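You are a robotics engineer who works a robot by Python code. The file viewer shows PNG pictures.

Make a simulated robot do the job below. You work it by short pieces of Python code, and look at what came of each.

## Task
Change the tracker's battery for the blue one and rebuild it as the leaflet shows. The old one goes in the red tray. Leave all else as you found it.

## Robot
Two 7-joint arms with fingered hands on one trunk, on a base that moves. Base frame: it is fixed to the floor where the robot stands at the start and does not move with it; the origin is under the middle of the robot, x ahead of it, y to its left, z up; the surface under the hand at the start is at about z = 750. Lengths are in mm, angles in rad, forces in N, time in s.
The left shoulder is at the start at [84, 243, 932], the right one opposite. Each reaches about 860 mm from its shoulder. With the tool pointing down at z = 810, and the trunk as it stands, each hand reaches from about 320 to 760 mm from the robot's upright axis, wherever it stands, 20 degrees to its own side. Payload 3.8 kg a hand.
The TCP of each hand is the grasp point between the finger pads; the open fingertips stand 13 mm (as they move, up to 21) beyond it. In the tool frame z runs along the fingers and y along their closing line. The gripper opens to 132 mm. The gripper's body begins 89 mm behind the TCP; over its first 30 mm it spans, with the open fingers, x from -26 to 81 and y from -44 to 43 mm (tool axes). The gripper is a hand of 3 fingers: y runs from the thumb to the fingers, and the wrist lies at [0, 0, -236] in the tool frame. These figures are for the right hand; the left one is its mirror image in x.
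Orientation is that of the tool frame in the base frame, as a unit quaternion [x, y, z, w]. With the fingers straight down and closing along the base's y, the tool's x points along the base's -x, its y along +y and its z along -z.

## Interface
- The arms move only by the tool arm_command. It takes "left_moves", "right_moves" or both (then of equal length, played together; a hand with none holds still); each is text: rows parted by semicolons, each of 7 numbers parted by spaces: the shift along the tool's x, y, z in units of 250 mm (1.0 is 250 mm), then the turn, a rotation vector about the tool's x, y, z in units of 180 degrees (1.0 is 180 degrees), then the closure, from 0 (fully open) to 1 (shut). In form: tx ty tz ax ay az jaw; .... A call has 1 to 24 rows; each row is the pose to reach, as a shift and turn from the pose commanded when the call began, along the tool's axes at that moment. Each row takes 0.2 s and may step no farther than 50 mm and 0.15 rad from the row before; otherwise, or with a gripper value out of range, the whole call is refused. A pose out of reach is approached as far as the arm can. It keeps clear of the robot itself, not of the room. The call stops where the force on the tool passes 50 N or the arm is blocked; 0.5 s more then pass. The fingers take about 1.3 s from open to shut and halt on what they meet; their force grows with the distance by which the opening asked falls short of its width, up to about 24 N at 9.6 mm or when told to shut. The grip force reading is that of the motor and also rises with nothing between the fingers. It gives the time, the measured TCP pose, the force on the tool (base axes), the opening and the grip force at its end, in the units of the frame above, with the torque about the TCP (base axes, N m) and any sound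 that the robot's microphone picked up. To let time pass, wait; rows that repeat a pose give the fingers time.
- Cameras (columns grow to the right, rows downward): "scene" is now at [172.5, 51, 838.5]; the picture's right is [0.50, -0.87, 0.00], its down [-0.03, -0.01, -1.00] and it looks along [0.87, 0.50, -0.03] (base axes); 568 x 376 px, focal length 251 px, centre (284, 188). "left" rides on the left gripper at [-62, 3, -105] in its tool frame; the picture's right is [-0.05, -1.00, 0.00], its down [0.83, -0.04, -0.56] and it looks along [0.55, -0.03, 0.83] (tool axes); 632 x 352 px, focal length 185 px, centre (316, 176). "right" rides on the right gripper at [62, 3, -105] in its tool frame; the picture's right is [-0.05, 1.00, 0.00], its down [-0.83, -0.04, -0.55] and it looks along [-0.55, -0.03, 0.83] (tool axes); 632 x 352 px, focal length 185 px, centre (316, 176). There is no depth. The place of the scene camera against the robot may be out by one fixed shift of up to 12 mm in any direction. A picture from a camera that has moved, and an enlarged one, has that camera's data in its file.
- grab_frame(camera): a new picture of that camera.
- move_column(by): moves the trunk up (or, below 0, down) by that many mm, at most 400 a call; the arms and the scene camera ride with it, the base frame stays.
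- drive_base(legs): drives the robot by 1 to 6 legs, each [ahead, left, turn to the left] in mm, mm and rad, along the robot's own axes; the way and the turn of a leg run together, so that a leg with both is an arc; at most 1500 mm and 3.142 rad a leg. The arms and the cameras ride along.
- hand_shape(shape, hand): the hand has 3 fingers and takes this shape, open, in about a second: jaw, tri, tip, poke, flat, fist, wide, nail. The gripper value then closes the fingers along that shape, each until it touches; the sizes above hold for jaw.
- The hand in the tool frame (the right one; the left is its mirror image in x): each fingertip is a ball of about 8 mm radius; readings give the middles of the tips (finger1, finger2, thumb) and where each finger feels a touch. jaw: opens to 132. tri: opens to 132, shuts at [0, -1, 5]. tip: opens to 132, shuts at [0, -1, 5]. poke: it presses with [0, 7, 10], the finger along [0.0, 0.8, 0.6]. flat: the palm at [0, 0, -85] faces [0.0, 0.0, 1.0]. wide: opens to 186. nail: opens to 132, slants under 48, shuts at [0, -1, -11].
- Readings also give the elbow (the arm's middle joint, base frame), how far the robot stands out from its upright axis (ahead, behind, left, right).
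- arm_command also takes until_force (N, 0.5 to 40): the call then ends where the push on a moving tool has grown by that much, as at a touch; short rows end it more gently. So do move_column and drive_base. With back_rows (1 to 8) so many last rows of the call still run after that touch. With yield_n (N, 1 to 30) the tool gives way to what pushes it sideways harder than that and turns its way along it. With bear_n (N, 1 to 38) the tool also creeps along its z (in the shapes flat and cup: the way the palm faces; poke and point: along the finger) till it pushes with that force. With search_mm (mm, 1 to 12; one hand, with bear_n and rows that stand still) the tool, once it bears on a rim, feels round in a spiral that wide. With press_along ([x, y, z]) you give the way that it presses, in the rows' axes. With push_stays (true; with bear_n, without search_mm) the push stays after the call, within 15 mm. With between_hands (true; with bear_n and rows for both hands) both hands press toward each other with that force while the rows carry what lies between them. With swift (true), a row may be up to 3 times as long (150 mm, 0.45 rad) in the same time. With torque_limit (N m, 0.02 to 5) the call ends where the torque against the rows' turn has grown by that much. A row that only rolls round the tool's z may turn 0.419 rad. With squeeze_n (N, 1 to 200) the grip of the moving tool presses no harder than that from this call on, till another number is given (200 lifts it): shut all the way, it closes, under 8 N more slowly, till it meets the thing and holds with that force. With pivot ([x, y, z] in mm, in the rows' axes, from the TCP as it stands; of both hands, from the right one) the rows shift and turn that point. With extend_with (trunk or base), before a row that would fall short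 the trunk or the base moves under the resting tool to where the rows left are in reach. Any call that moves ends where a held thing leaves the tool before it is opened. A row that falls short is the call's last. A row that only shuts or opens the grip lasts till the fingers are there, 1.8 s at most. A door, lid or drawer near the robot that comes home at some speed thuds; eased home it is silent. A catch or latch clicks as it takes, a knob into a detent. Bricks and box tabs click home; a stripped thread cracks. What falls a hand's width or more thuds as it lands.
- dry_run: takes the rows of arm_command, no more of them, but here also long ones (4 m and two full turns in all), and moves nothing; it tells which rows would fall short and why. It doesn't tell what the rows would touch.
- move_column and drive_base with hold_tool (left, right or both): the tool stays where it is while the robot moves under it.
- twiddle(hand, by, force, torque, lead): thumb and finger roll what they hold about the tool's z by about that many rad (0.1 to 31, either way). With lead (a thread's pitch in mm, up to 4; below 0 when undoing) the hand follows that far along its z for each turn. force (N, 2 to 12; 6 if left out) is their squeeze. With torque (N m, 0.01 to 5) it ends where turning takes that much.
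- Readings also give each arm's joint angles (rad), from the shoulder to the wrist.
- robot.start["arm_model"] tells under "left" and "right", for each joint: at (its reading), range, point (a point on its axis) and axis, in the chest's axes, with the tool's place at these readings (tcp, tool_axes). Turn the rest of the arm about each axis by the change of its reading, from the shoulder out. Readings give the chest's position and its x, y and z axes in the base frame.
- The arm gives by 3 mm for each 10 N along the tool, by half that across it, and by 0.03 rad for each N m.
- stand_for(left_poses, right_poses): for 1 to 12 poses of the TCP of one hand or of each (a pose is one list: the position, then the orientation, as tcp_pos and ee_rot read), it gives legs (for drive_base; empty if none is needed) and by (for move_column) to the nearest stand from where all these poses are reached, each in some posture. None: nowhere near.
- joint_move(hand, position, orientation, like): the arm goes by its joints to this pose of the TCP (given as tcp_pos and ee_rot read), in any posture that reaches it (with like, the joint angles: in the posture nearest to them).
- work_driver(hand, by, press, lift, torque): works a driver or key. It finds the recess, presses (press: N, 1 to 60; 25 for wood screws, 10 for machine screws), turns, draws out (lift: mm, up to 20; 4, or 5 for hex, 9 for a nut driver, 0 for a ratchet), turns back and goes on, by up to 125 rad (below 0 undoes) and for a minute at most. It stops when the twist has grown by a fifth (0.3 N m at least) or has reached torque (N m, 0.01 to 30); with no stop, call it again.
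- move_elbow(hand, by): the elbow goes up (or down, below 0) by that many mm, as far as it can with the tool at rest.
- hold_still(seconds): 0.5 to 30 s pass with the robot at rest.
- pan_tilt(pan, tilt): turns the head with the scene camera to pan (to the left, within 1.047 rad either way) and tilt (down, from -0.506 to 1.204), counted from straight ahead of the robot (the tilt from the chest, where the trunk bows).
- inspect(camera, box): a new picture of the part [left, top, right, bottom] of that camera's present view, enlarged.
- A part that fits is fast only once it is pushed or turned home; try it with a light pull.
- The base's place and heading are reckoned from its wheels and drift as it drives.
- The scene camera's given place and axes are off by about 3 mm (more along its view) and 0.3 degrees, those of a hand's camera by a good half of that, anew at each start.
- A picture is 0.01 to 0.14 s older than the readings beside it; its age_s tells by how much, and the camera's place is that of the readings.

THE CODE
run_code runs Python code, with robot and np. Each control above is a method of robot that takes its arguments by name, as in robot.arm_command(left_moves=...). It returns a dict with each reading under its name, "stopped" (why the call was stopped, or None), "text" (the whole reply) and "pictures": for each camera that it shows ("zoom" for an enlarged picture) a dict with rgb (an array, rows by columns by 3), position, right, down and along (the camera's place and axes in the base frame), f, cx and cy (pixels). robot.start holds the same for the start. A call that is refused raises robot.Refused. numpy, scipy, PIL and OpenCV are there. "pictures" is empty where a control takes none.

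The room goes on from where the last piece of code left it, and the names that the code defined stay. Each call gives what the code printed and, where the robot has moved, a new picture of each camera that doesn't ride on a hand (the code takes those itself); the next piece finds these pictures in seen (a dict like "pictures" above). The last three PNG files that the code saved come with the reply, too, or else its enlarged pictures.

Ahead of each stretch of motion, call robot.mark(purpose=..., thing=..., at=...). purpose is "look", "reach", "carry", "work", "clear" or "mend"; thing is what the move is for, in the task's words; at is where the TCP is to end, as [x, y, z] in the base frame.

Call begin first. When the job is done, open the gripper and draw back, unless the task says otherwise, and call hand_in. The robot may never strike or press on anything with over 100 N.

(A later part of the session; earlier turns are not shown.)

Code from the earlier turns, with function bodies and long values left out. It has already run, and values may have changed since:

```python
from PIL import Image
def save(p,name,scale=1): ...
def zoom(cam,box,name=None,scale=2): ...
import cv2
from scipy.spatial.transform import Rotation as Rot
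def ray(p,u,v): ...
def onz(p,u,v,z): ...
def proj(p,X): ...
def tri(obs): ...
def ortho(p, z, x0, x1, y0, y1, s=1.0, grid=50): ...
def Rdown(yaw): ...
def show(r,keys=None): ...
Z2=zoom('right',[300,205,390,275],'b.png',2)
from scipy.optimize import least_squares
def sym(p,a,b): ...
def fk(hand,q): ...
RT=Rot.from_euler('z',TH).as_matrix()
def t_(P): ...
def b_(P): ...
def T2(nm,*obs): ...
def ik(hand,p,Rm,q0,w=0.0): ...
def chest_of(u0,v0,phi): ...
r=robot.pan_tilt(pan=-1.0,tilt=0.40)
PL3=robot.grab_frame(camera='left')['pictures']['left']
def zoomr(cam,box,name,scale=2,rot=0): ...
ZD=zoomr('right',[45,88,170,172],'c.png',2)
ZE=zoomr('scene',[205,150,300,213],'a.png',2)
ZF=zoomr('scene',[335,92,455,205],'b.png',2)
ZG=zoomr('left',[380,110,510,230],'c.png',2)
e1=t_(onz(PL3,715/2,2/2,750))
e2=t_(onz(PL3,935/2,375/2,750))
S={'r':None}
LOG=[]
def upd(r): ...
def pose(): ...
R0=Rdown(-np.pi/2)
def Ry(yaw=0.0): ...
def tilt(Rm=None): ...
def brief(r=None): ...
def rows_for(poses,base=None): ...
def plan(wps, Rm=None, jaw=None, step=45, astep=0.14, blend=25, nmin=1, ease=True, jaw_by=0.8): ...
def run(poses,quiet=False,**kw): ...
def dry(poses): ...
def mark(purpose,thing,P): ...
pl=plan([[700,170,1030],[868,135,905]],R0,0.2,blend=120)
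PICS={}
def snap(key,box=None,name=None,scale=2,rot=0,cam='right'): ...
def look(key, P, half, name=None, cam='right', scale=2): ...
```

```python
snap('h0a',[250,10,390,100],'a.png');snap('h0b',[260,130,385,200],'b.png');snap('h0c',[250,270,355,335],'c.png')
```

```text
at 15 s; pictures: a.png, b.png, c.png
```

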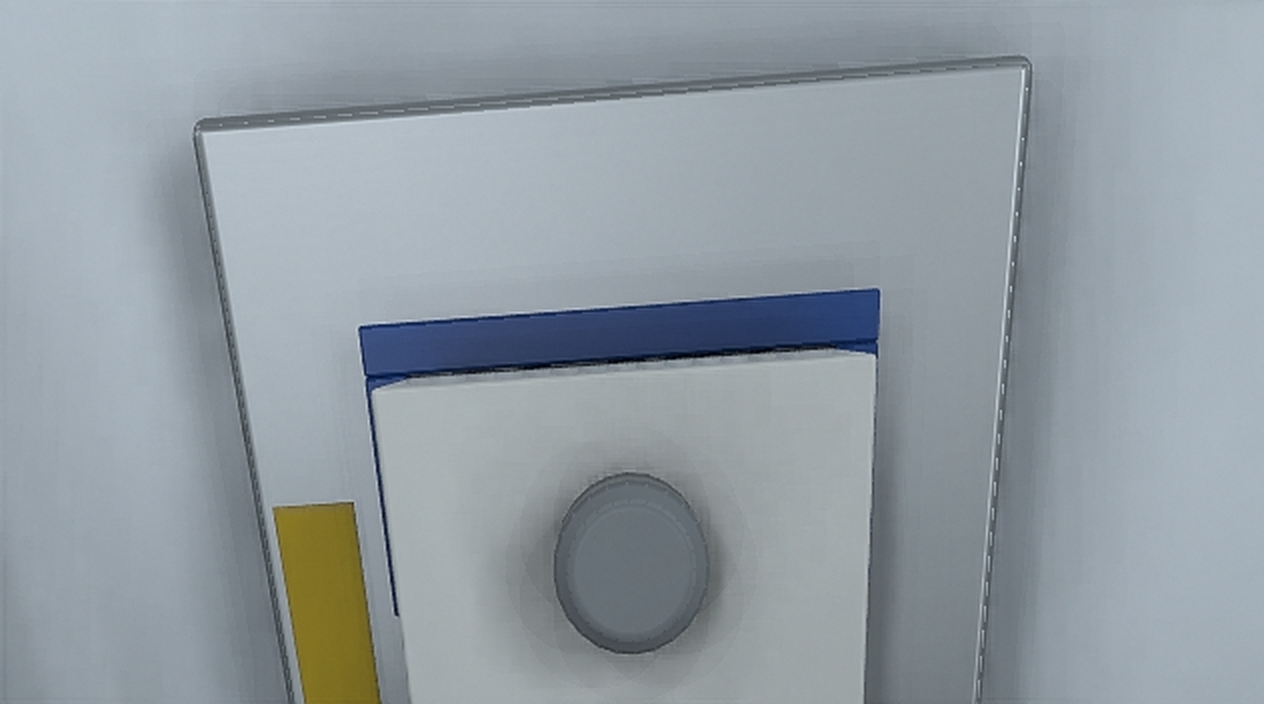

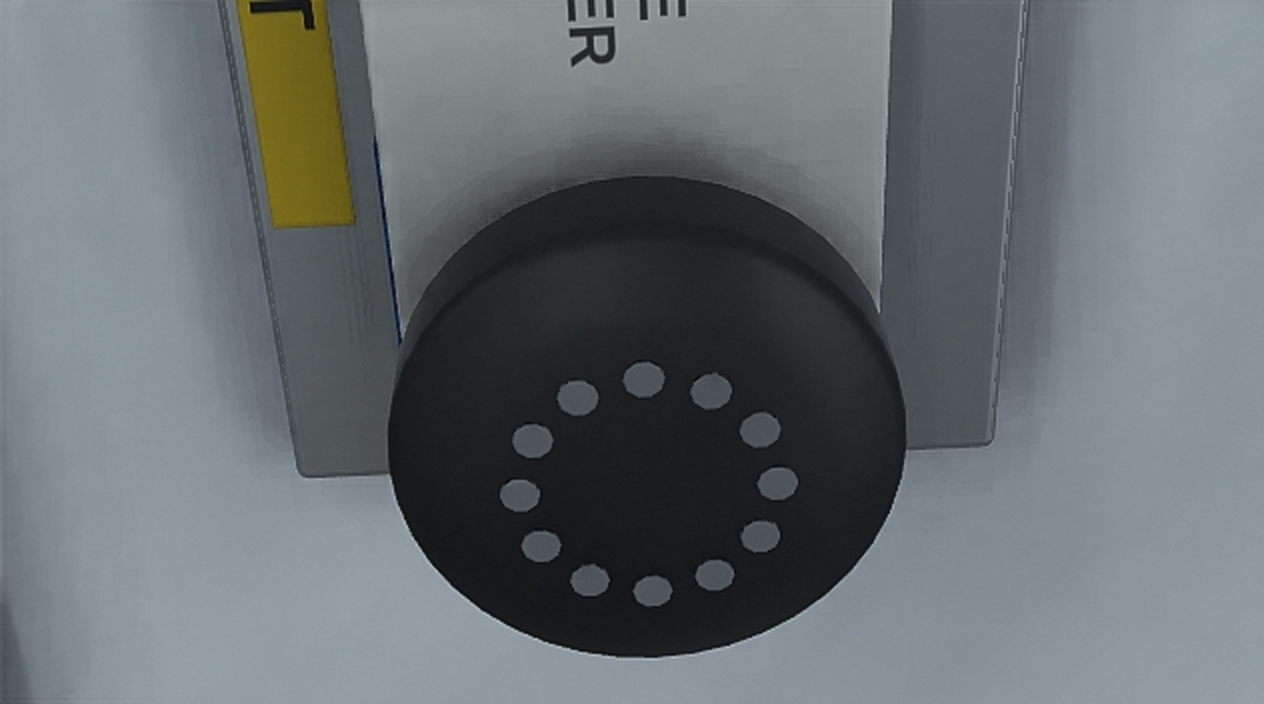

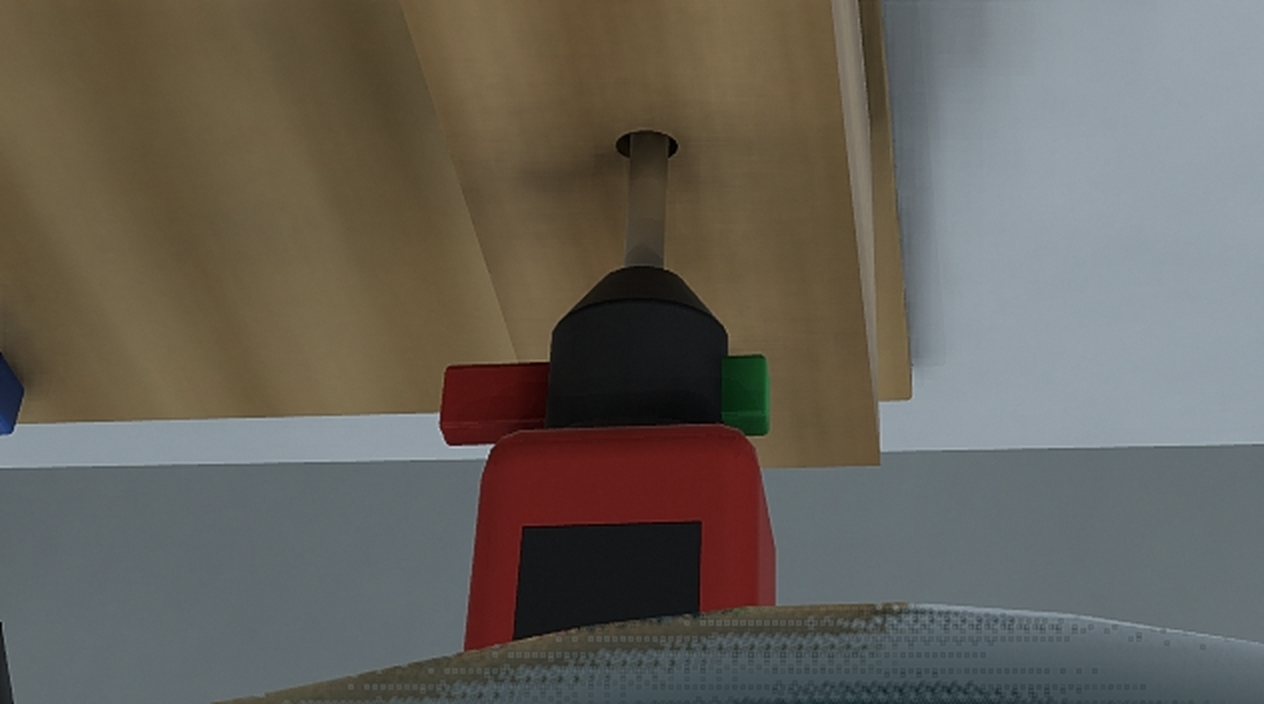

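```python
A,B=PICS['h0a'],PICS['h0b']
T2('capTop',(A,631,572,2),(ZD,732,568,2))
T2('puckTop',(B,649,489,2),(ZD,280,400,2))
T2('coverFL',(A,372,391,2),(ZD,865,519,2))
T2('coverBL',(A,875,354,2),(ZD,817,646,2))
T2('brFL',(A,359,326,2),(ZD,984,462,2))
T2('brBL',(A,879,289,2),(ZD,921,602,2))
T2('yelL1',(A,274,508,2),(ZD,941,382,2))
T2('yelL2',(A,353,502,2),(ZD,933,407,2))
T2('yelR1',(B,273,228,2),(ZD,568,168,2))
T2('yelR2',(B,355,224,2),(ZD,562,200,2))
T2('redhole',(PICS['h0c'],647,146,2),(Z2,670,84,2))
print('scene')
T2('capTop',(ZE,332,245,2),(A,631,572,2))
T2('puckTop',(ZE,786,149,2),(B,649,489,2))
T2('coverFL',(ZE,229,366,2),(A,372,391,2))
T2('coverBL',(ZE,250,266,2),(A,875,354,2))
T2('brFL',(ZE,213,570,2),(A,359,326,2))
T2('redhole',(PICS['h0c'],647,146,2),(ZF,445,510,2))
```

```text
capTop [871.72 169.99 820.66] [4.52, 4.52]
puckTop [874.05  73.95 835.99] [3.13, 3.13]
coverFL [841.74 189.28 807.23] [4.45, 4.45]
coverBL [900.58 189.88 809.02] [4.7, 4.7]
brFL [835.18 195.18 768.73] [5.36, 5.36]
brBL [905.79 194.85 769.94] [6.5, 6.5]
yelL1 [818.84 174.04 763.43] [4.47, 4.47]
yelL2 [830.65 174.08 762.57] [4.57, 4.57]
yelR1 [819.85  71.57 761.52] [3.79, 3.79]
yelR2 [832.16  71.65 761.38] [3.72, 3.72]
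redhole [ 828.63 -166.58  830.33] [1.23, 1.23]
scene
capTop [873.28 173.98 820.62] [0.28, 0.28]
puckTop [874.    81.43 837.97] [1.91, 1.91]
coverFL [843.45 192.86 807.29] [0.59, 0.59]
coverBL [902.9  193.79 806.73] [0.33, 0.33]
brFL [837.16 199.26 767.64] [0.91, 0.91]
redhole [ 829.27 -164.28  828.94] [3.25, 3.25]
at 15 s; pictures: none, as the robot has not moved
```

```python
def tips_world(r=None):
    r=r or S['r'];return np.array(r['right_tcp_pos'])+Rot.from_quat(r['right_ee_rot']).apply(np.array(r['right_fingertips']))
def sphere_outline(p,Cw,rad):
    o=np.array(p['position']);d=Cw-o;D=np.linalg.norm(d);d/=D
    a=np.cross(d,[0.3,0.5,0.8]);a/=np.linalg.norm(a);b=np.cross(d,a);t=np.linspace(0,2*np.pi,60)
    s=rad/D;c=np.sqrt(1-s*s)
    return proj(p,o+D*c*(c*d+s*(np.outer(np.cos(t),a)+np.outer(np.sin(t),b))))
def draw(p,name,curves=(),pts=(),scale=2):
    im=np.array(Image.fromarray(p['rgb']).resize((int(p['rgb'].shape[1]*scale),int(p['rgb'].shape[0]*scale)),Image.LANCZOS))
    for c in curves: cv2.polylines(im,[np.round((np.asarray(c)*scale-0.5)*16).astype(np.int32)],False,(255,60,255),1,cv2.LINE_AA,4)
    for q in pts: cv2.circle(im,tuple(np.round((np.asarray(q)*scale-0.5)*16).astype(int)),32,(255,0,0),-1,cv2.LINE_AA,4)
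    Image.fromarray(im).save(name)
tw=tips_world()
p=snap('f0a',[370,115,490,195]);draw(p,'a.png',[sphere_outline(p,c,8) for c in tw])
p=snap('f0b',[165,130,275,195]);draw(p,'b.png',[sphere_outline(p,c,8) for c in tw])
p=snap('f0s',[200,115,295,178],cam='scene');draw(p,'c.png',[sphere_outline(p,c,8) for c in tw])
```

```text
at 15 s; pictures: a.png, b.png, c.png
```

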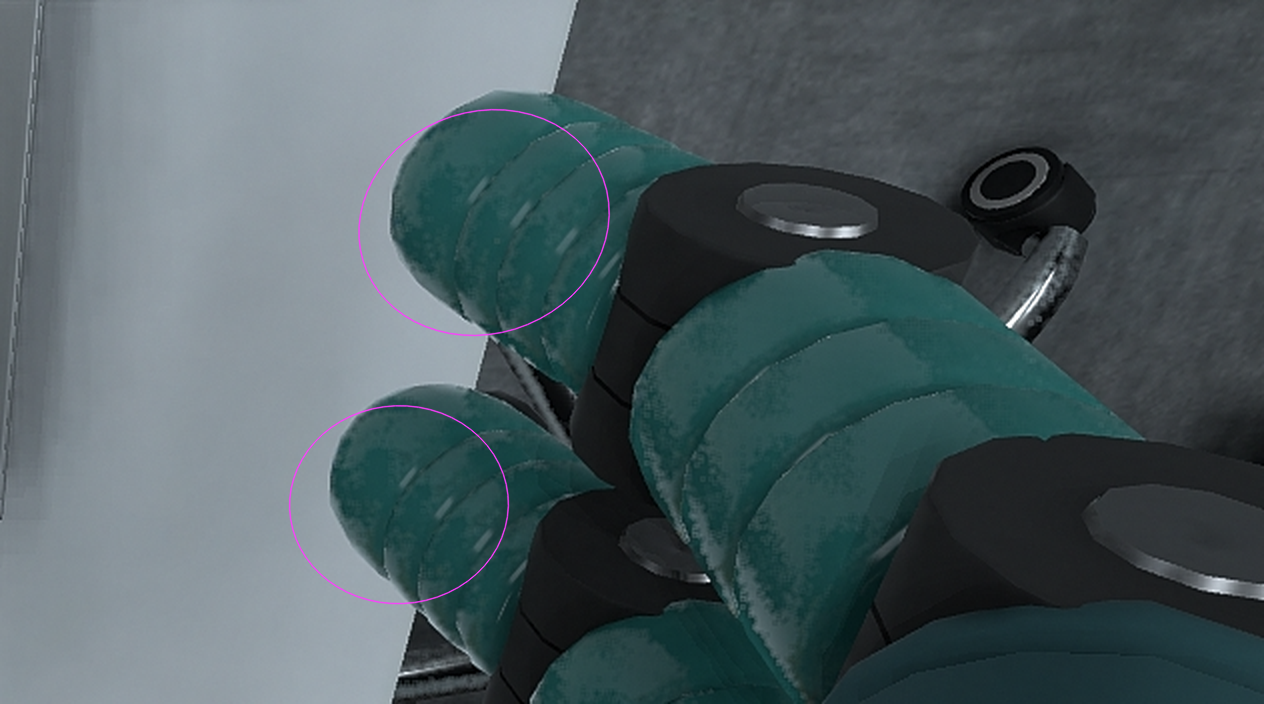

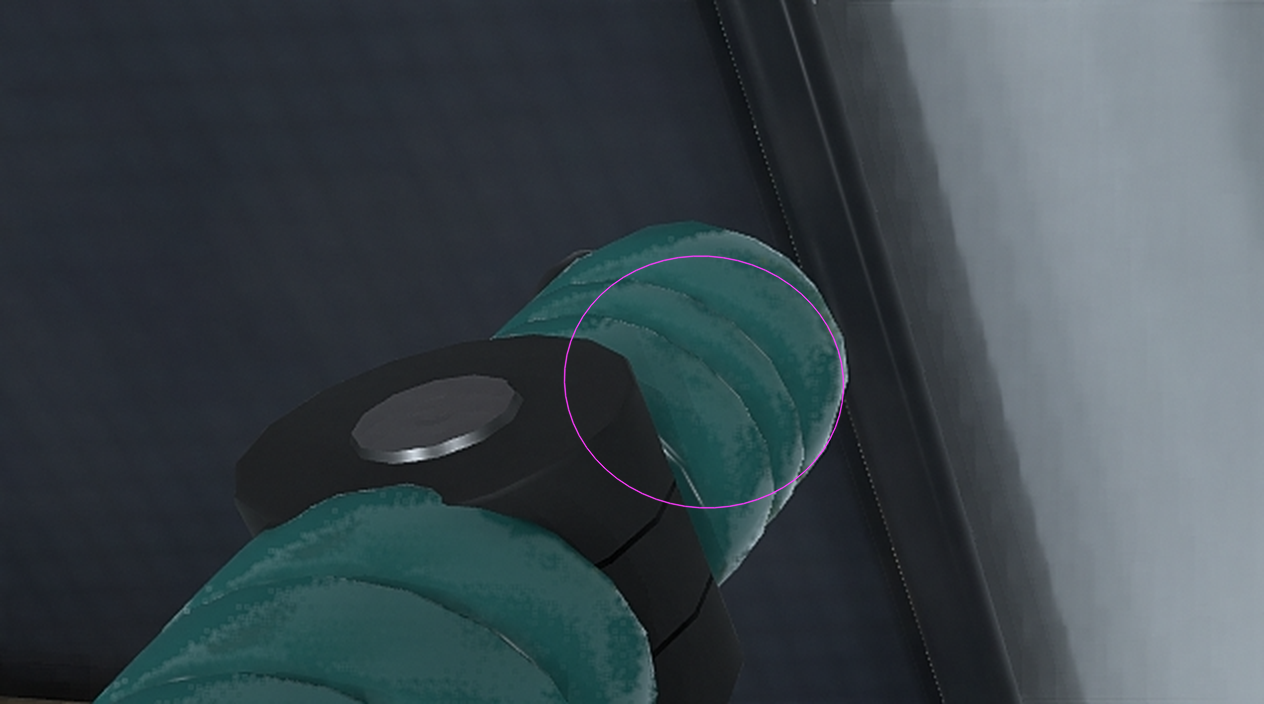

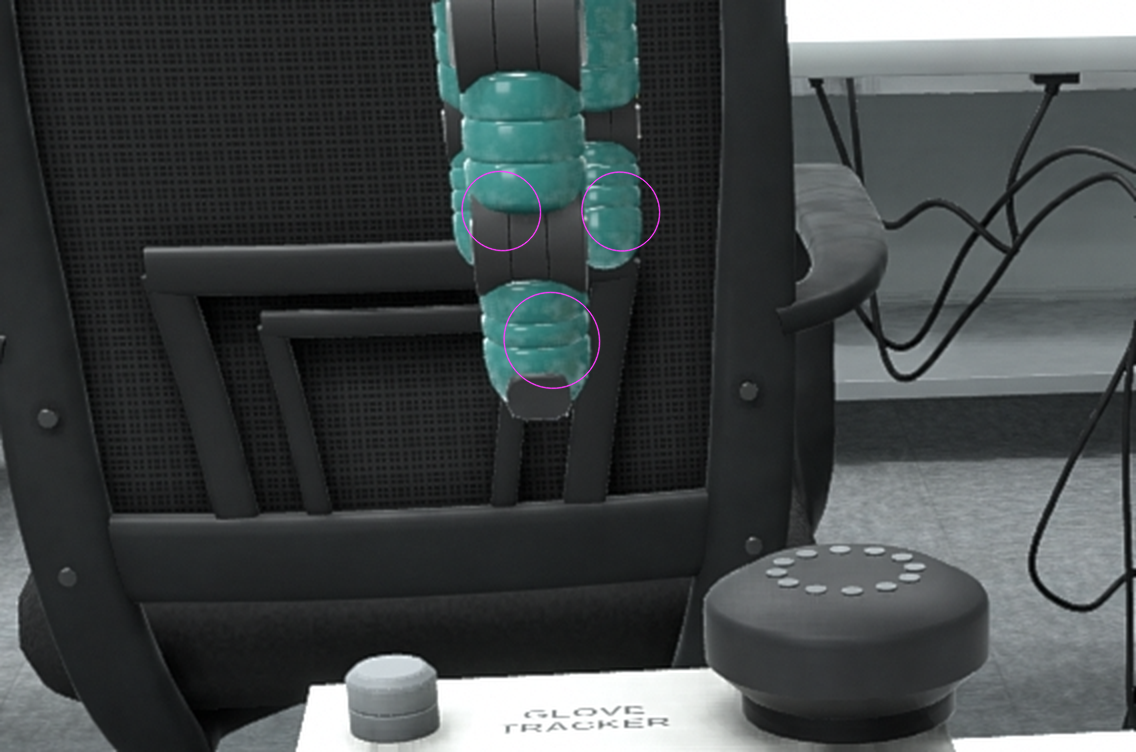

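```python
CAL={'right':np.zeros(6),'scene':np.zeros(6)}
def cor(p,cal=None):
    # picture with the corrected camera pose
    d=(cal or CAL)[p['cam']];M=np.array([p['right'],p['down'],p['along']]).T
    M2=M@Rot.from_rotvec(d[3:]).as_matrix();q=dict(p)
    q['position']=np.array(p['position'])+M@d[:3];q['right'],q['down'],q['along']=M2.T;return q
for pp,c in ((ZD,'right'),(ZE,'scene'),(ZF,'scene')): pp['cam']=c
OBS=[];FIX=[]
def ob(nm,p,u,v,sig=0.7,s=2): OBS.append((nm,p,np.array([u,v])/s,sig))
A,B=PICS['h0a'],PICS['h0b']
for nm,e,d,h in (('capTop',(332,245),(732,568),(A,631,572)),('puckTop',(786,149),(280,400),(B,649,489)),('coverFL',(229,366),(865,519),(A,372,391)),('coverBL',(250,266),(817,646),(A,875,354)),
   ('brFL',(213,570),(984,462),(A,359,326)),('yelL1',(320,628),(941,382),(A,274,508)),('yelL2',(323,600),(933,407),(A,353,502)),('yelR1',(836,598),(568,168),(B,273,228)),('yelR2',(833,572),(562,200),(B,355,224))):
    ob(nm,ZE,*e);ob(nm,ZD,*d,sig=1.0);ob(nm,*h)
ob('redhole',PICS['h0c'],647,146);ob('redhole',ZF,445,510)
for key,i,sh in (('f0a',0,(20,-20)),('f0a',1,(20,-20)),('f0b',2,(21,-21)),('f0s',2,(-15,17)),('f0s',1,(-15,15))):
    FIX.append((PICS[key],tw[i],proj(PICS[key],tw[i])+np.array(sh)/2,4.0 if key!='f0s' else 2.0))
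def ba(verbose=True):
    names=sorted({o[0] for o in OBS});idx={n:i for i,n in enumerate(names)}
    X0=np.array([tri([(cor(o[1]),*o[2]) for o in OBS if o[0]==n])[0] for n in names])
    def f(x):
        cal={'right':x[:6]*[1,1,1,.001,.001,.001],'scene':x[6:12]*[1,1,1,.001,.001,.001]};X=x[12:].reshape(-1,3);cache={}
        def cc(p):
            if id(p) not in cache: cache[id(p)]=cor(p,cal)
            return cache[id(p)]
        res=[(proj(cc(p),X[idx[n]])-uv)/s for n,p,uv,s in OBS]+[(proj(cc(p),W)-uv)/s for p,W,uv,s in FIX]
        return np.r_[np.concatenate(res),x[:3]/1.7,x[3:6]/3.5,x[6:9]/8,x[9:12]/6]
    s=least_squares(f,np.r_[np.zeros(12),X0.ravel()]);x=s.x
    CAL['right']=x[:6]*[1,1,1,.001,.001,.001];CAL['scene']=x[6:12]*[1,1,1,.001,.001,.001]
    X={n:t_(x[12:].reshape(-1,3)[idx[n]]) for n in names}
    if verbose:
        print('cal',x[:12]);r_=s.fun[:2*len(OBS)].reshape(-1,2)
        for n in names: print(n,X[n],[r_[i].round(1).tolist() for i,o in enumerate(OBS) if o[0]==n])
        print(s.fun[2*len(OBS):-12].round(1))
    return X
X=ba()
```

```text
cal [ -1.54   0.67   2.59  -5.4    3.41  -2.65   3.44  -2.32 -10.65   0.78   1.29  -5.97]
brFL [836.2  196.57 769.78] [[-0.9, -0.3], [2.0, 1.4], [-0.1, 1.3]]
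capTop [871.86 171.88 823.73] [[-1.0, 0.9], [-0.7, 1.5], [-0.1, 0.6]]
coverBL [900.65 191.35 810.21] [[0.2, -0.1], [0.4, 0.5], [-0.1, 0.1]]
coverFL [842.56 190.45 809.75] [[-0.1, 0.8], [-1.4, 1.2], [-0.1, -0.1]]
puckTop [873.18  79.31 840.96] [[1.2, -0.7], [-0.2, 0.4], [-0.2, -0.8]]
redhole [ 829.36 -170.75  831.  ] [[-0.0, -0.2], [0.2, -0.4]]
yelL1 [819.68 174.98 764.09] [[-0.1, -0.6], [1.0, -1.2], [0.2, 0.1]]
yelL2 [831.53 175.22 764.25] [[-0.3, -0.0], [0.1, -0.2], [0.1, 0.2]]
yelR1 [820.84  74.62 764.66] [[0.8, -0.8], [0.1, -1.0], [0.0, -0.9]]
yelR2 [832.87  74.51 764.51] [[-0.6, -0.2], [-0.4, -1.6], [0.3, -0.2]]
[ 1.9 -0.3  1.   0.5 -3.1 -0.7  0.9  1.7  1.3  1.8]
at 15 s; pictures: none, as the robot has not moved
```

```python
YAW=0.013;R1=Ry(YAW)
def jw(w): return float(np.clip(1-w/132.0,0,1))
mark('reach','round puck on the tracker',[873,79.5,831])
run(plan([[873,84,880],[873,79.5,856]],R1,jw(78),step=30))
def circ(p,Cn,rad,n=72):
    t=np.linspace(0,2*np.pi,n);P=np.array(Cn)+rad*np.stack([np.cos(t),np.sin(t),0*t],1);return proj(cor(p),P@RT.T)
def pj(p,P): return proj(cor(p),np.asarray(P,float)@RT.T)
p=look('h1',[873,79.5,835],38);draw(p,'a.png',[circ(p,[873.2,79.3,833],28)],[pj(p,X['puckTop'])])
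p=look('h1b',[872,172,815],38);draw(p,'b.png',[],[pj(p,X[k]) for k in('capTop','coverFL','coverBL','brFL','yelL1','yelL2')])
p=snap('h1s',[205,140,300,203],cam='scene');draw(p,'c.png',[sphere_outline(cor(p),c,8) for c in tips_world()],[pj(p,X['puckTop'])])
```

```text
t 16.4 P [873.22  77.68 857.1 ] rot [ 3. -5.  9.] F [ 0.2  0.  -1.2] T [-0.02 -0.   -0.01] w 76.4 gf 0.0 stop None
    right_fingertips: [[11.7, 45.0, 5.4], [-11.6, 43.9, 5.4], [-0.3, -46.1, 3.9]]
    right_joint angles: [1.541, 1.37, -1.484, 1.087, 1.819, -1.295, 0.794]
    right joints allow a turn about the tool's z of: [2.269, -3.665]
at 16 s; pictures: scene, a.png, b.png, c.png
```

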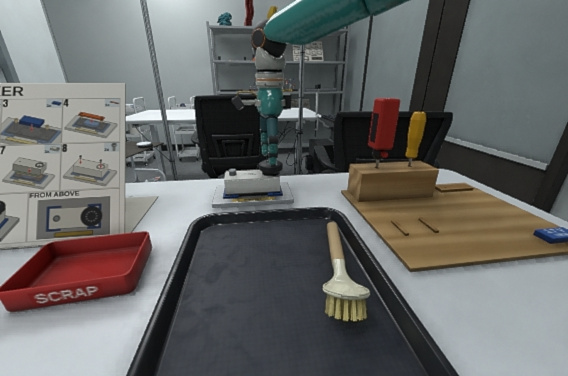

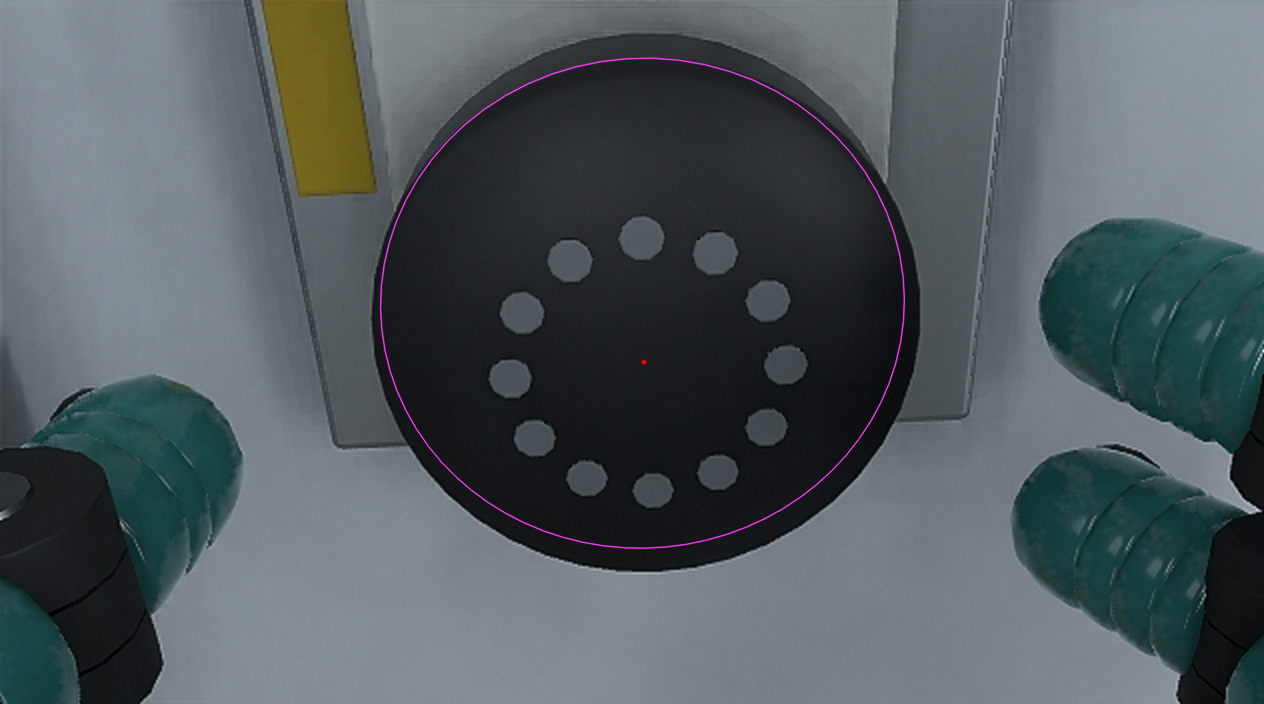

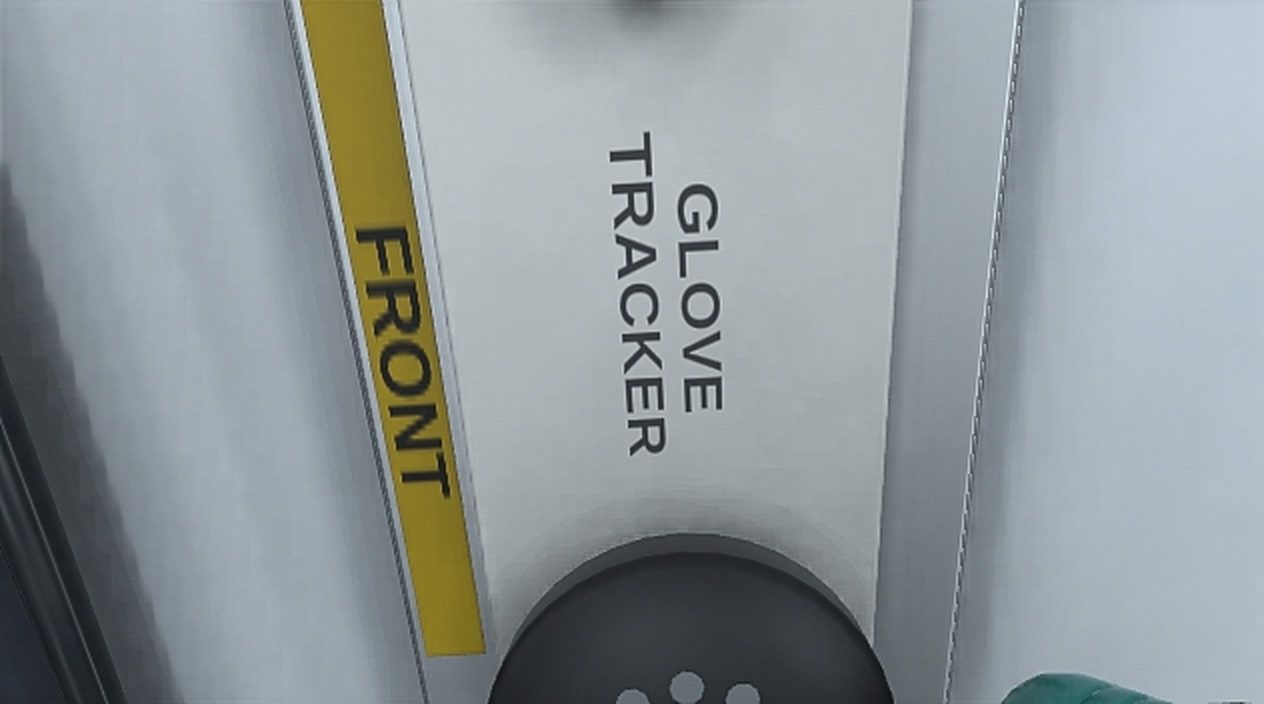

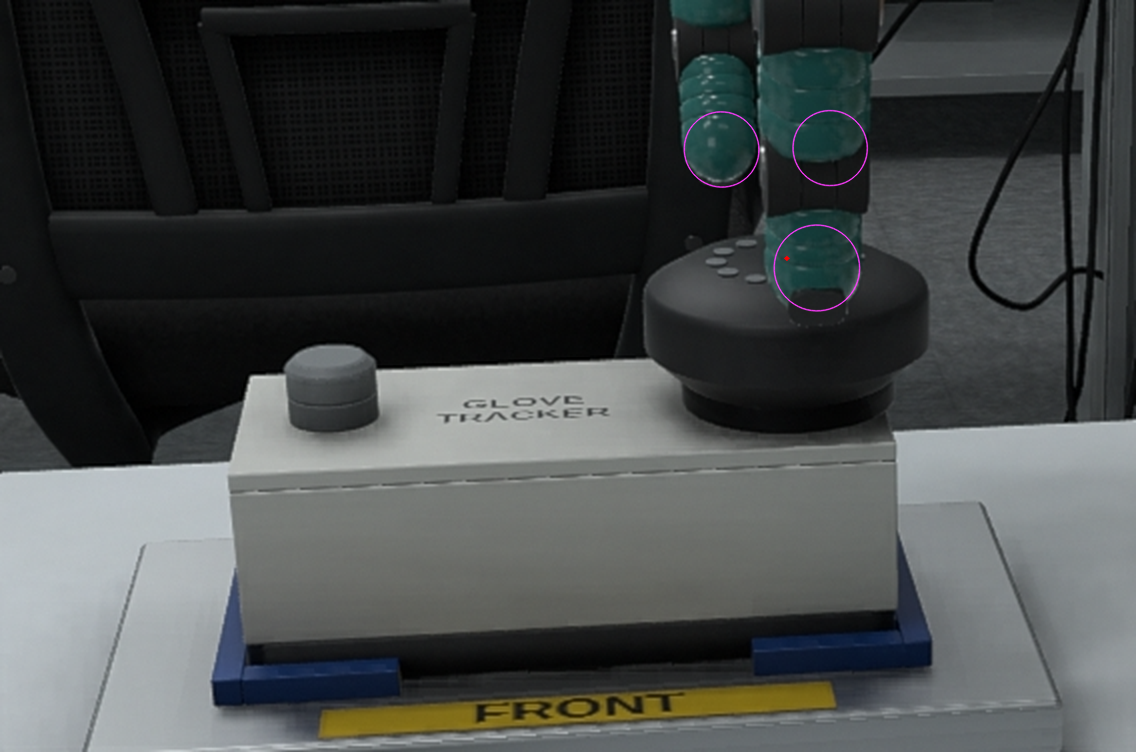

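```python
H=PICS['h1'];ob('puckTop',H,647.3,371.5);ob('yelR1',H,299,196);ob('yelR2',H,376,192)
X=ba(False);print(X['puckTop'],X['yelR1'],X['coverFL'],CAL)
def hz(p,u,v,z,s=2): return t_(onz(cor(p),u/s,v/s,z))
def onu(p,u,v,U,s=2):
    o,d=ray(cor(p),u/s,v/s);o=t_(o);d=t_(d);return o+d*(U-o[0])/d[0]
print(onu(PICS['h1s'],790,329,844),onu(PICS['h1s'],790,378,844))
pl=plan([[873.2,79.2,832]],R1,jw(72),step=12)
pl+=[(pl[-1][0],pl[-1][1],1.0)]
run(pl,squeeze_n=12)
p=look('g1',[873,79.5,835],38,'a.png');p=snap('g1s',[205,140,300,203],'b.png',cam='scene')
```

```text
[873.56  78.47 840.18] [820.92  73.85 763.44] [842.8  190.62 809.05] {'right': array([-1.46,  0.15,  2.1 , -0.01,  0.  , -0.  ]), 'scene': array([  3.83,  -1.97, -14.73,   0.  ,   0.  ,  -0.01])}
[844.    80.31 835.05] [844.    80.46 824.89]
t 19.0 P [872.48  81.38 831.6 ] rot [-2. -1. 13.] F [-0.3  0.  -0.1] T [-0.02 -0.    0.01] w 50.2 gf 11.7 stop None
    right_fingertips: [[11.7, 32.1, 4.9], [-12.0, 33.3, 5.4], [-0.3, -33.8, 4.0]]
    right_touch: [[9.4, 25.4, 6.1], [-10.9, 28.7, 6.0], [-0.6, -27.9, 5.1]]
    right_joint angles: [1.497, 1.321, -1.48, 1.038, 1.817, -1.264, 0.775]
    right joints allow a turn about the tool's z of: [2.269, -3.665]
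at 19 s; pictures: scene, a.png, b.png
```

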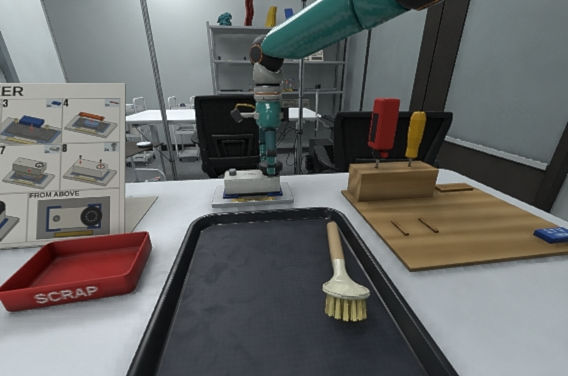

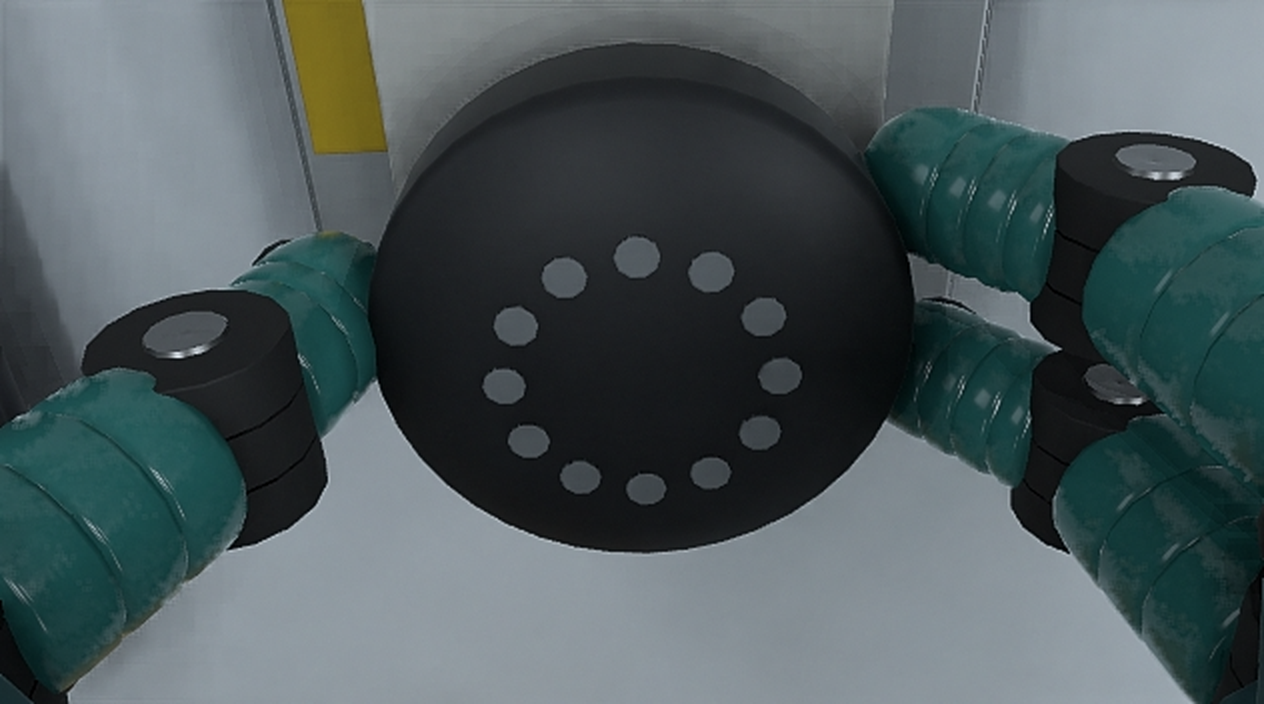

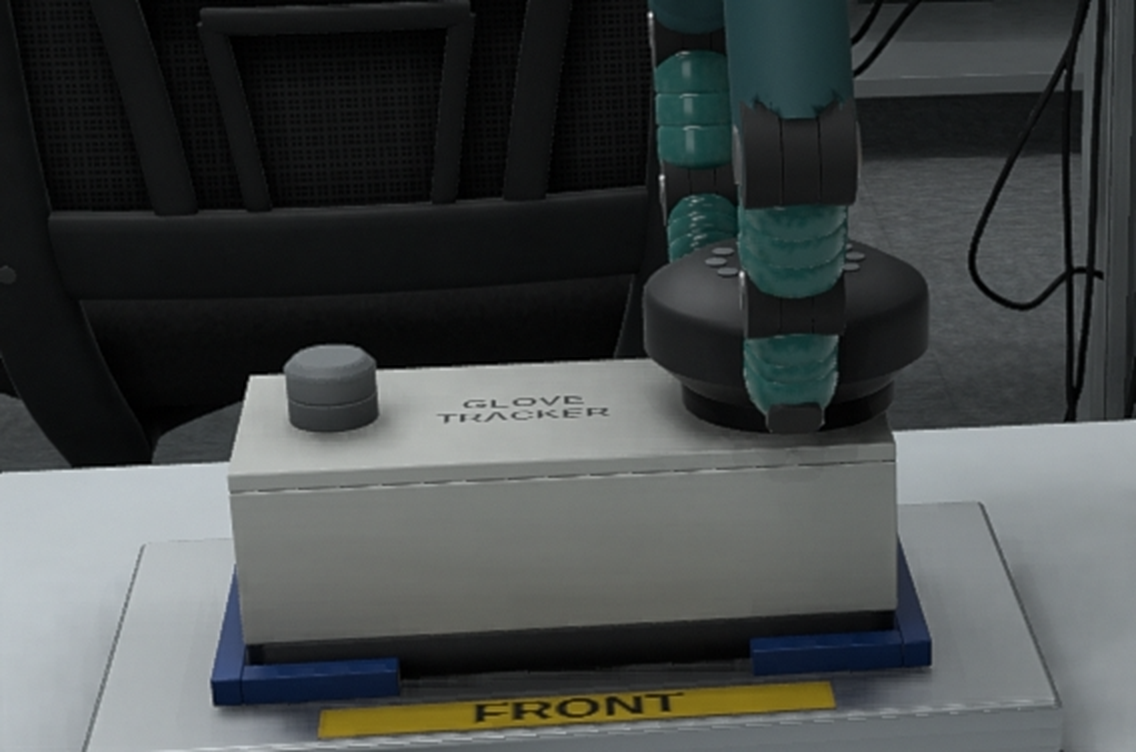

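```python
GR={}
GR['puck']=pose()
def rel(ds,jaw=None,**kw):
    # rows as plain table-axis shifts from the commanded pose
    p0,Rm0=pose();j=S['jaw'] if jaw is None else jaw
    return run([(p0+np.asarray(d,float),Rm0,j) for d in ds],**kw)
mark('work','round puck, pulled off its seat',GR['puck'][0]+[0,0,5])
rel([[0,0,1.5],[0,0,3],[0,0,4.5]])
p=snap('g2s',[205,140,300,203],'b.png',cam='scene')
```

```text
t 19.9 P [872.37  80.24 834.5 ] rot [-2. -1. 13.] F [-0.3  1.8 -3.1] T [ 0.02 -0.02  0.01] w 49.9 gf 11.9 stop None
    right_fingertips: [[11.7, 32.1, 4.9], [-12.0, 33.3, 5.4], [-0.3, -33.8, 4.0]]
    right_touch: [[9.3, 25.7, 6.2], [-11.3, 28.6, 5.6], [-1.3, -27.8, 4.9]]
    right_joint angles: [1.501, 1.328, -1.478, 1.047, 1.815, -1.269, 0.778]
    right joints allow a turn about the tool's z of: [2.269, -3.665]
at 20 s; pictures: scene, b.png
```

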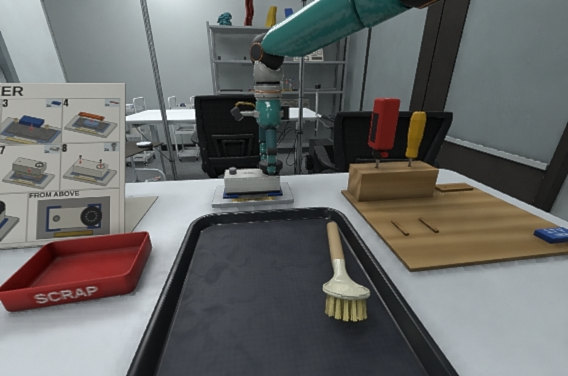

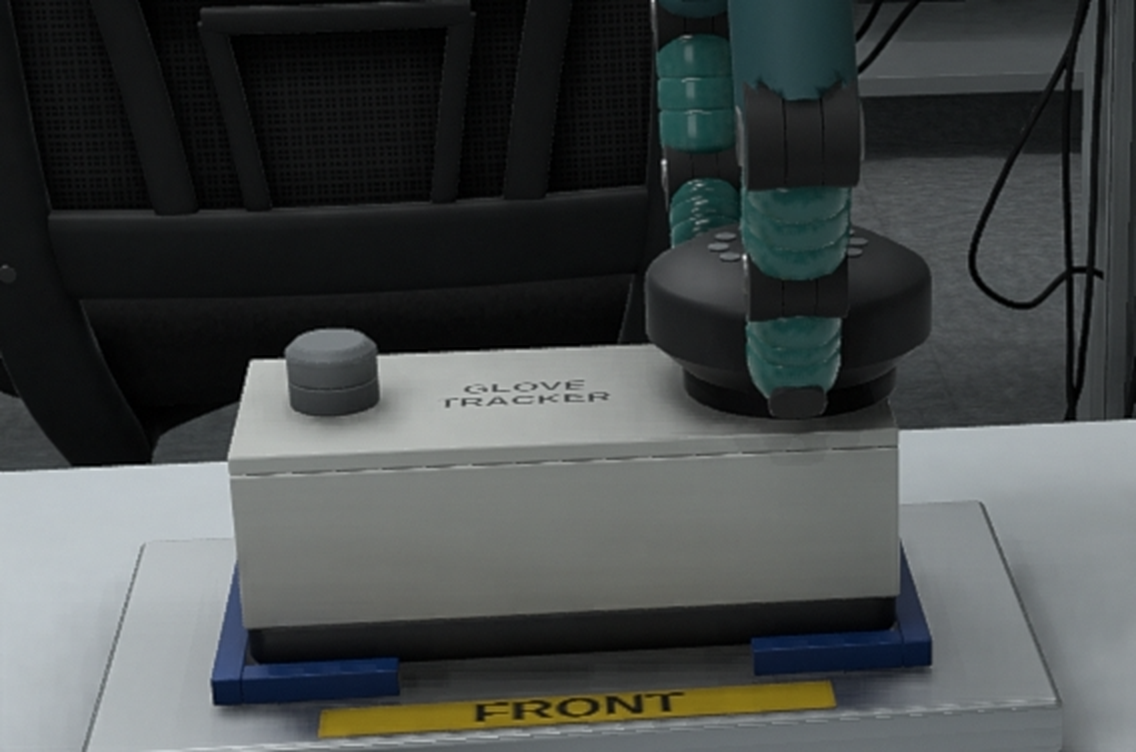

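```python
mark('mend','tracker, set back in its jig',GR['puck'][0])
p0,Rm0=pose()
run([(p0+[0,0.5,-2.5],Rm0,1.0),(p0+[0,0.8,-4.5],Rm0,1.0),(p0+[0,0.8,-4.5],Rm0,jw(76))])
p=snap('g3s',[205,140,300,203],'b.png',cam='scene')
rr=S['r'];print(rr['robot x, y, heading'],rr['chest position'])
bx,by,bh=rr['robot x, y, heading'];Rb=Rot.from_euler('z',bh)
def inrobot(p,u,v,y):
    o,d=ray(p,u/2,v/2);o=Rb.inv().apply(o-[bx,by,0]);d=Rb.inv().apply(d);return o+d*(y-o[1])/d[1]
for nm,u,v,y in (('knee',203,165,95),('kneeR',470,175,-95),('thigh low',218,272,95),('thigh top',268,462,95),('hip ring',185,630,145),('knee ring',130,197,140),('knee ringR',378,202,-50)):
    print(nm,inrobot(ZG,u,v,y))
```

```text
t 21.5 P [872.35  81.32 830.9 ] rot [-2. -1. 13.] F [-0.  -0.4  0.2] T [-0.01 -0.01  0.03] w 75.3 gf 0.0 stop None
    right_fingertips: [[12.0, 44.5, 5.8], [-12.3, 46.0, 4.3], [0.4, -46.7, 4.0]]
    right_joint angles: [1.497, 1.321, -1.477, 1.038, 1.815, -1.265, 0.775]
    right joints allow a turn about the tool's z of: [2.269, -3.665]
[87.0, 98.9, 1.135] [96.5, 118.2, 1141.9]
knee [ 94.16  95.   420.88]
kneeR [109.79 -95.   453.28]
thigh low [ 46.33  95.   507.31]
thigh top [ -2.61  95.   671.41]
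hip ring [-88.49 145.   735.69]
knee ring [ 54.34 140.   396.89]
knee ringR [ 71.02 -50.   420.93]
at 22 s; pictures: scene, b.png
```

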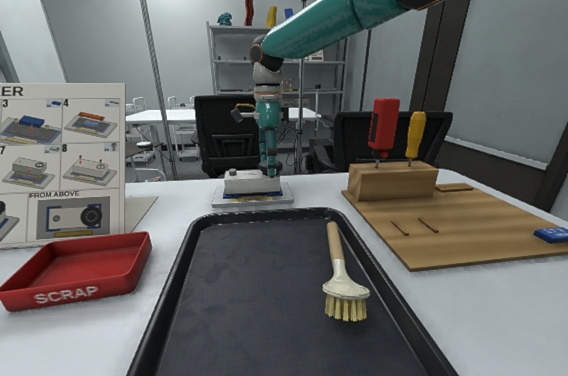

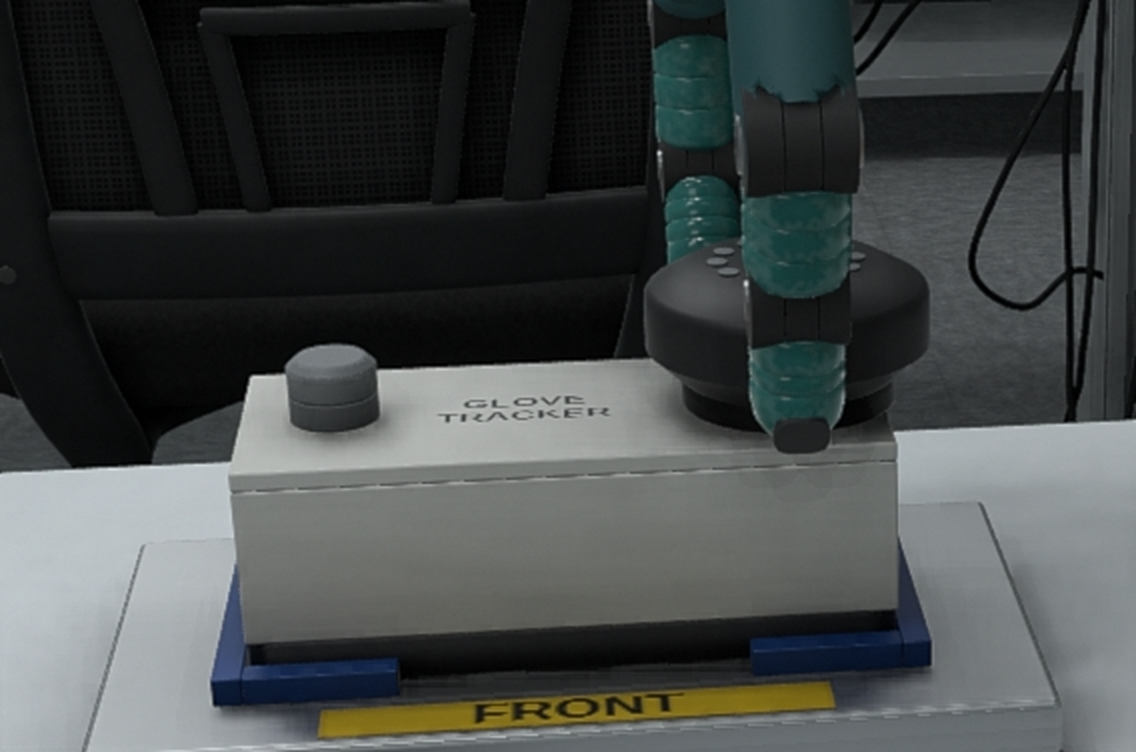

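```python
def Rlean(h,pitch,up=False):
    z=np.array([np.cos(pitch)*np.cos(h),np.cos(pitch)*np.sin(h),-np.sin(pitch)])
    y=np.array([-np.sin(pitch)*np.cos(h),-np.sin(pitch)*np.sin(h),-np.cos(pitch)])*(-1 if up else 1)
    return Rot.from_matrix(np.array([np.cross(y,z),y,z]).T)
qR=np.array(S['r']['right_joint angles']);qL=np.array(S['r']['left_joint angles'])
targets=dict(cap=[872,172,822],barL=[872,172,785],scrL=[872,172,1010],drv=[832,-170,1020],h1=[832,-367,950],h2=[832,-417,950],batt=[612,-405,765],red=[620,370,790])
for phi,u0,v0 in ((0.4,185,130),(0.35,192,150),(0.3,198,170)):
    Cc,cc=chest_of(u0,v0,phi);print('stand',phi,u0,v0,'shoulders',cc+Cc@np.array([23,-243,0]),cc+Cc@np.array([23,243,0]))
    for nm,P in targets.items():
        q,e=ik('right',Cc.T@(np.array(P)-cc),Cc.T@R1.as_matrix(),qR);print('  ',nm,q,round(e,1))
    for h,pt,up in ((-0.3,0.64,False),(-0.1,0.64,False),(-0.2,0.5,False),(-0.2,0.64,True)):
        Rl=Rlean(h,pt,up);P=np.array([864,125,809])-Rl.apply([0,7,10])
        q,e=ik('left',Cc.T@(P-cc),Cc.T@Rl.as_matrix(),np.array([1.2,.5,.5,.8,-1,.5,0]));print('  left',h,pt,up,q,round(e,1))
```

```text
stand 0.4 185 130 shoulders [ 315.21  -78.99 1136.51] [ 125.95  368.64 1136.51]
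   cap [ 1.69  0.71 -1.52  0.79  1.73 -1.33  0.81] 0.0
   barL [ 1.64  0.65 -1.52  0.71  1.73 -1.28  0.77] 0.0
   scrL [ 1.94  0.8  -1.37  0.8   1.72 -1.67  0.81] 0.0
   drv [ 1.72  1.67 -1.35  1.36  1.81 -1.63  0.48] 0.0
   h1 [ 1.45  1.73 -1.44  0.9   1.96 -1.45 -0.12] 0.0
   h2 [ 1.4   1.64 -1.41  0.57  1.98 -1.52 -0.35] 0.0
   batt [ 1.26  2.06 -2.07  1.66  2.18 -0.56 -0.17] 0.0
   red [ 1.76  0.37 -1.55  1.27  1.55 -1.28  1.66] 0.0
  left -0.3 0.64 False [ 1.56 -0.03 -1.28  0.8  -2.6   0.61  0.86] 0.0
  left -0.1 0.64 False [ 1.56 -0.13 -1.25  0.73 -2.79  0.76  1.1 ] 0.0
  left -0.2 0.5 False [ 1.64 -0.37 -1.56  0.15 -2.59  0.29  1.15] 34.7
  left -0.2 0.64 True [ 1.39 -0.12 -0.97  0.82  0.22 -0.75  0.8 ] 0.0
stand 0.35 192 150 shoulders [ 311.6   -65.24 1136.51] [ 144.95  391.3  1136.51]
   cap [ 1.7   0.69 -1.52  0.82  1.73 -1.33  0.8 ] 0.0
   barL [ 1.65  0.64 -1.53  0.74  1.72 -1.28  0.77] 0.0
   scrL [ 1.95  0.78 -1.39  0.83  1.74 -1.66  0.8 ] 0.0
   drv [ 1.74  1.63 -1.35  1.33  1.8  -1.63  0.44] 0.0
   h1 [ 1.47  1.66 -1.42  0.81  1.93 -1.49 -0.18] 0.0
   h2 [ 1.46  1.49 -1.4   0.33  1.91 -1.58 -0.48] 0.0
   batt [ 1.25  2.02 -2.03  1.61  2.2  -0.6  -0.22] 0.0
   red [ 1.76  0.37 -1.55  1.32  1.53 -1.28  1.67] 0.0
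  left -0.3 0.64 False [ 1.45 -0.02 -1.09  0.9  -2.77  0.72  0.81] 0.0
  left -0.1 0.64 False [ 1.55 -0.09 -1.26  0.82 -2.83  0.84  1.17] 0.0
  left -0.2 0.5 False [ 1.77 -0.01 -1.84  0.94 -2.83  0.66  1.8 ] 0.0
  left -0.2 0.64 True [ 1.41 -0.06 -1.08  0.91  0.22 -0.81  0.94] 0.0
stand 0.3 198 170 shoulders [ 306.69  -50.95 1136.51] [ 163.07  413.35 1136.51]
   cap [ 1.71  0.67 -1.52  0.83  1.72 -1.33  0.78] 0.0
   barL [ 1.66  0.62 -1.53  0.75  1.71 -1.28  0.75] 0.0
   scrL [ 1.96  0.77 -1.41  0.84  1.76 -1.65  0.78] 0.0
   drv [ 1.76  1.58 -1.36  1.28  1.8  -1.64  0.39] 0.0
   h1 [ 1.51  1.56 -1.41  0.68  1.89 -1.52 -0.25] 0.0
   h2 [ 1.53  1.39 -1.53  0.19  1.98 -1.57 -0.56] 7.7
   batt [ 1.19  1.97 -1.94  1.55  2.22 -0.64 -0.27] 0.0
   red [ 1.76  0.36 -1.55  1.37  1.52 -1.29  1.68] 0.0
  left -0.3 0.64 False [ 1.42  0.   -1.08  0.96 -2.83  0.78  0.87] 0.0
  left -0.1 0.64 False [ 1.56 -0.05 -1.3   0.88 -2.83  0.9   1.26] 0.0
  left -0.2 0.5 False [ 1.78  0.02 -1.84  1.   -2.83  0.73  1.83] 0.0
  left -0.2 0.64 True [ 1.27 -0.12 -0.84  0.96  0.03 -0.88  0.8 ] 0.0
at 22 s; pictures: none, as the robot has not moved
```

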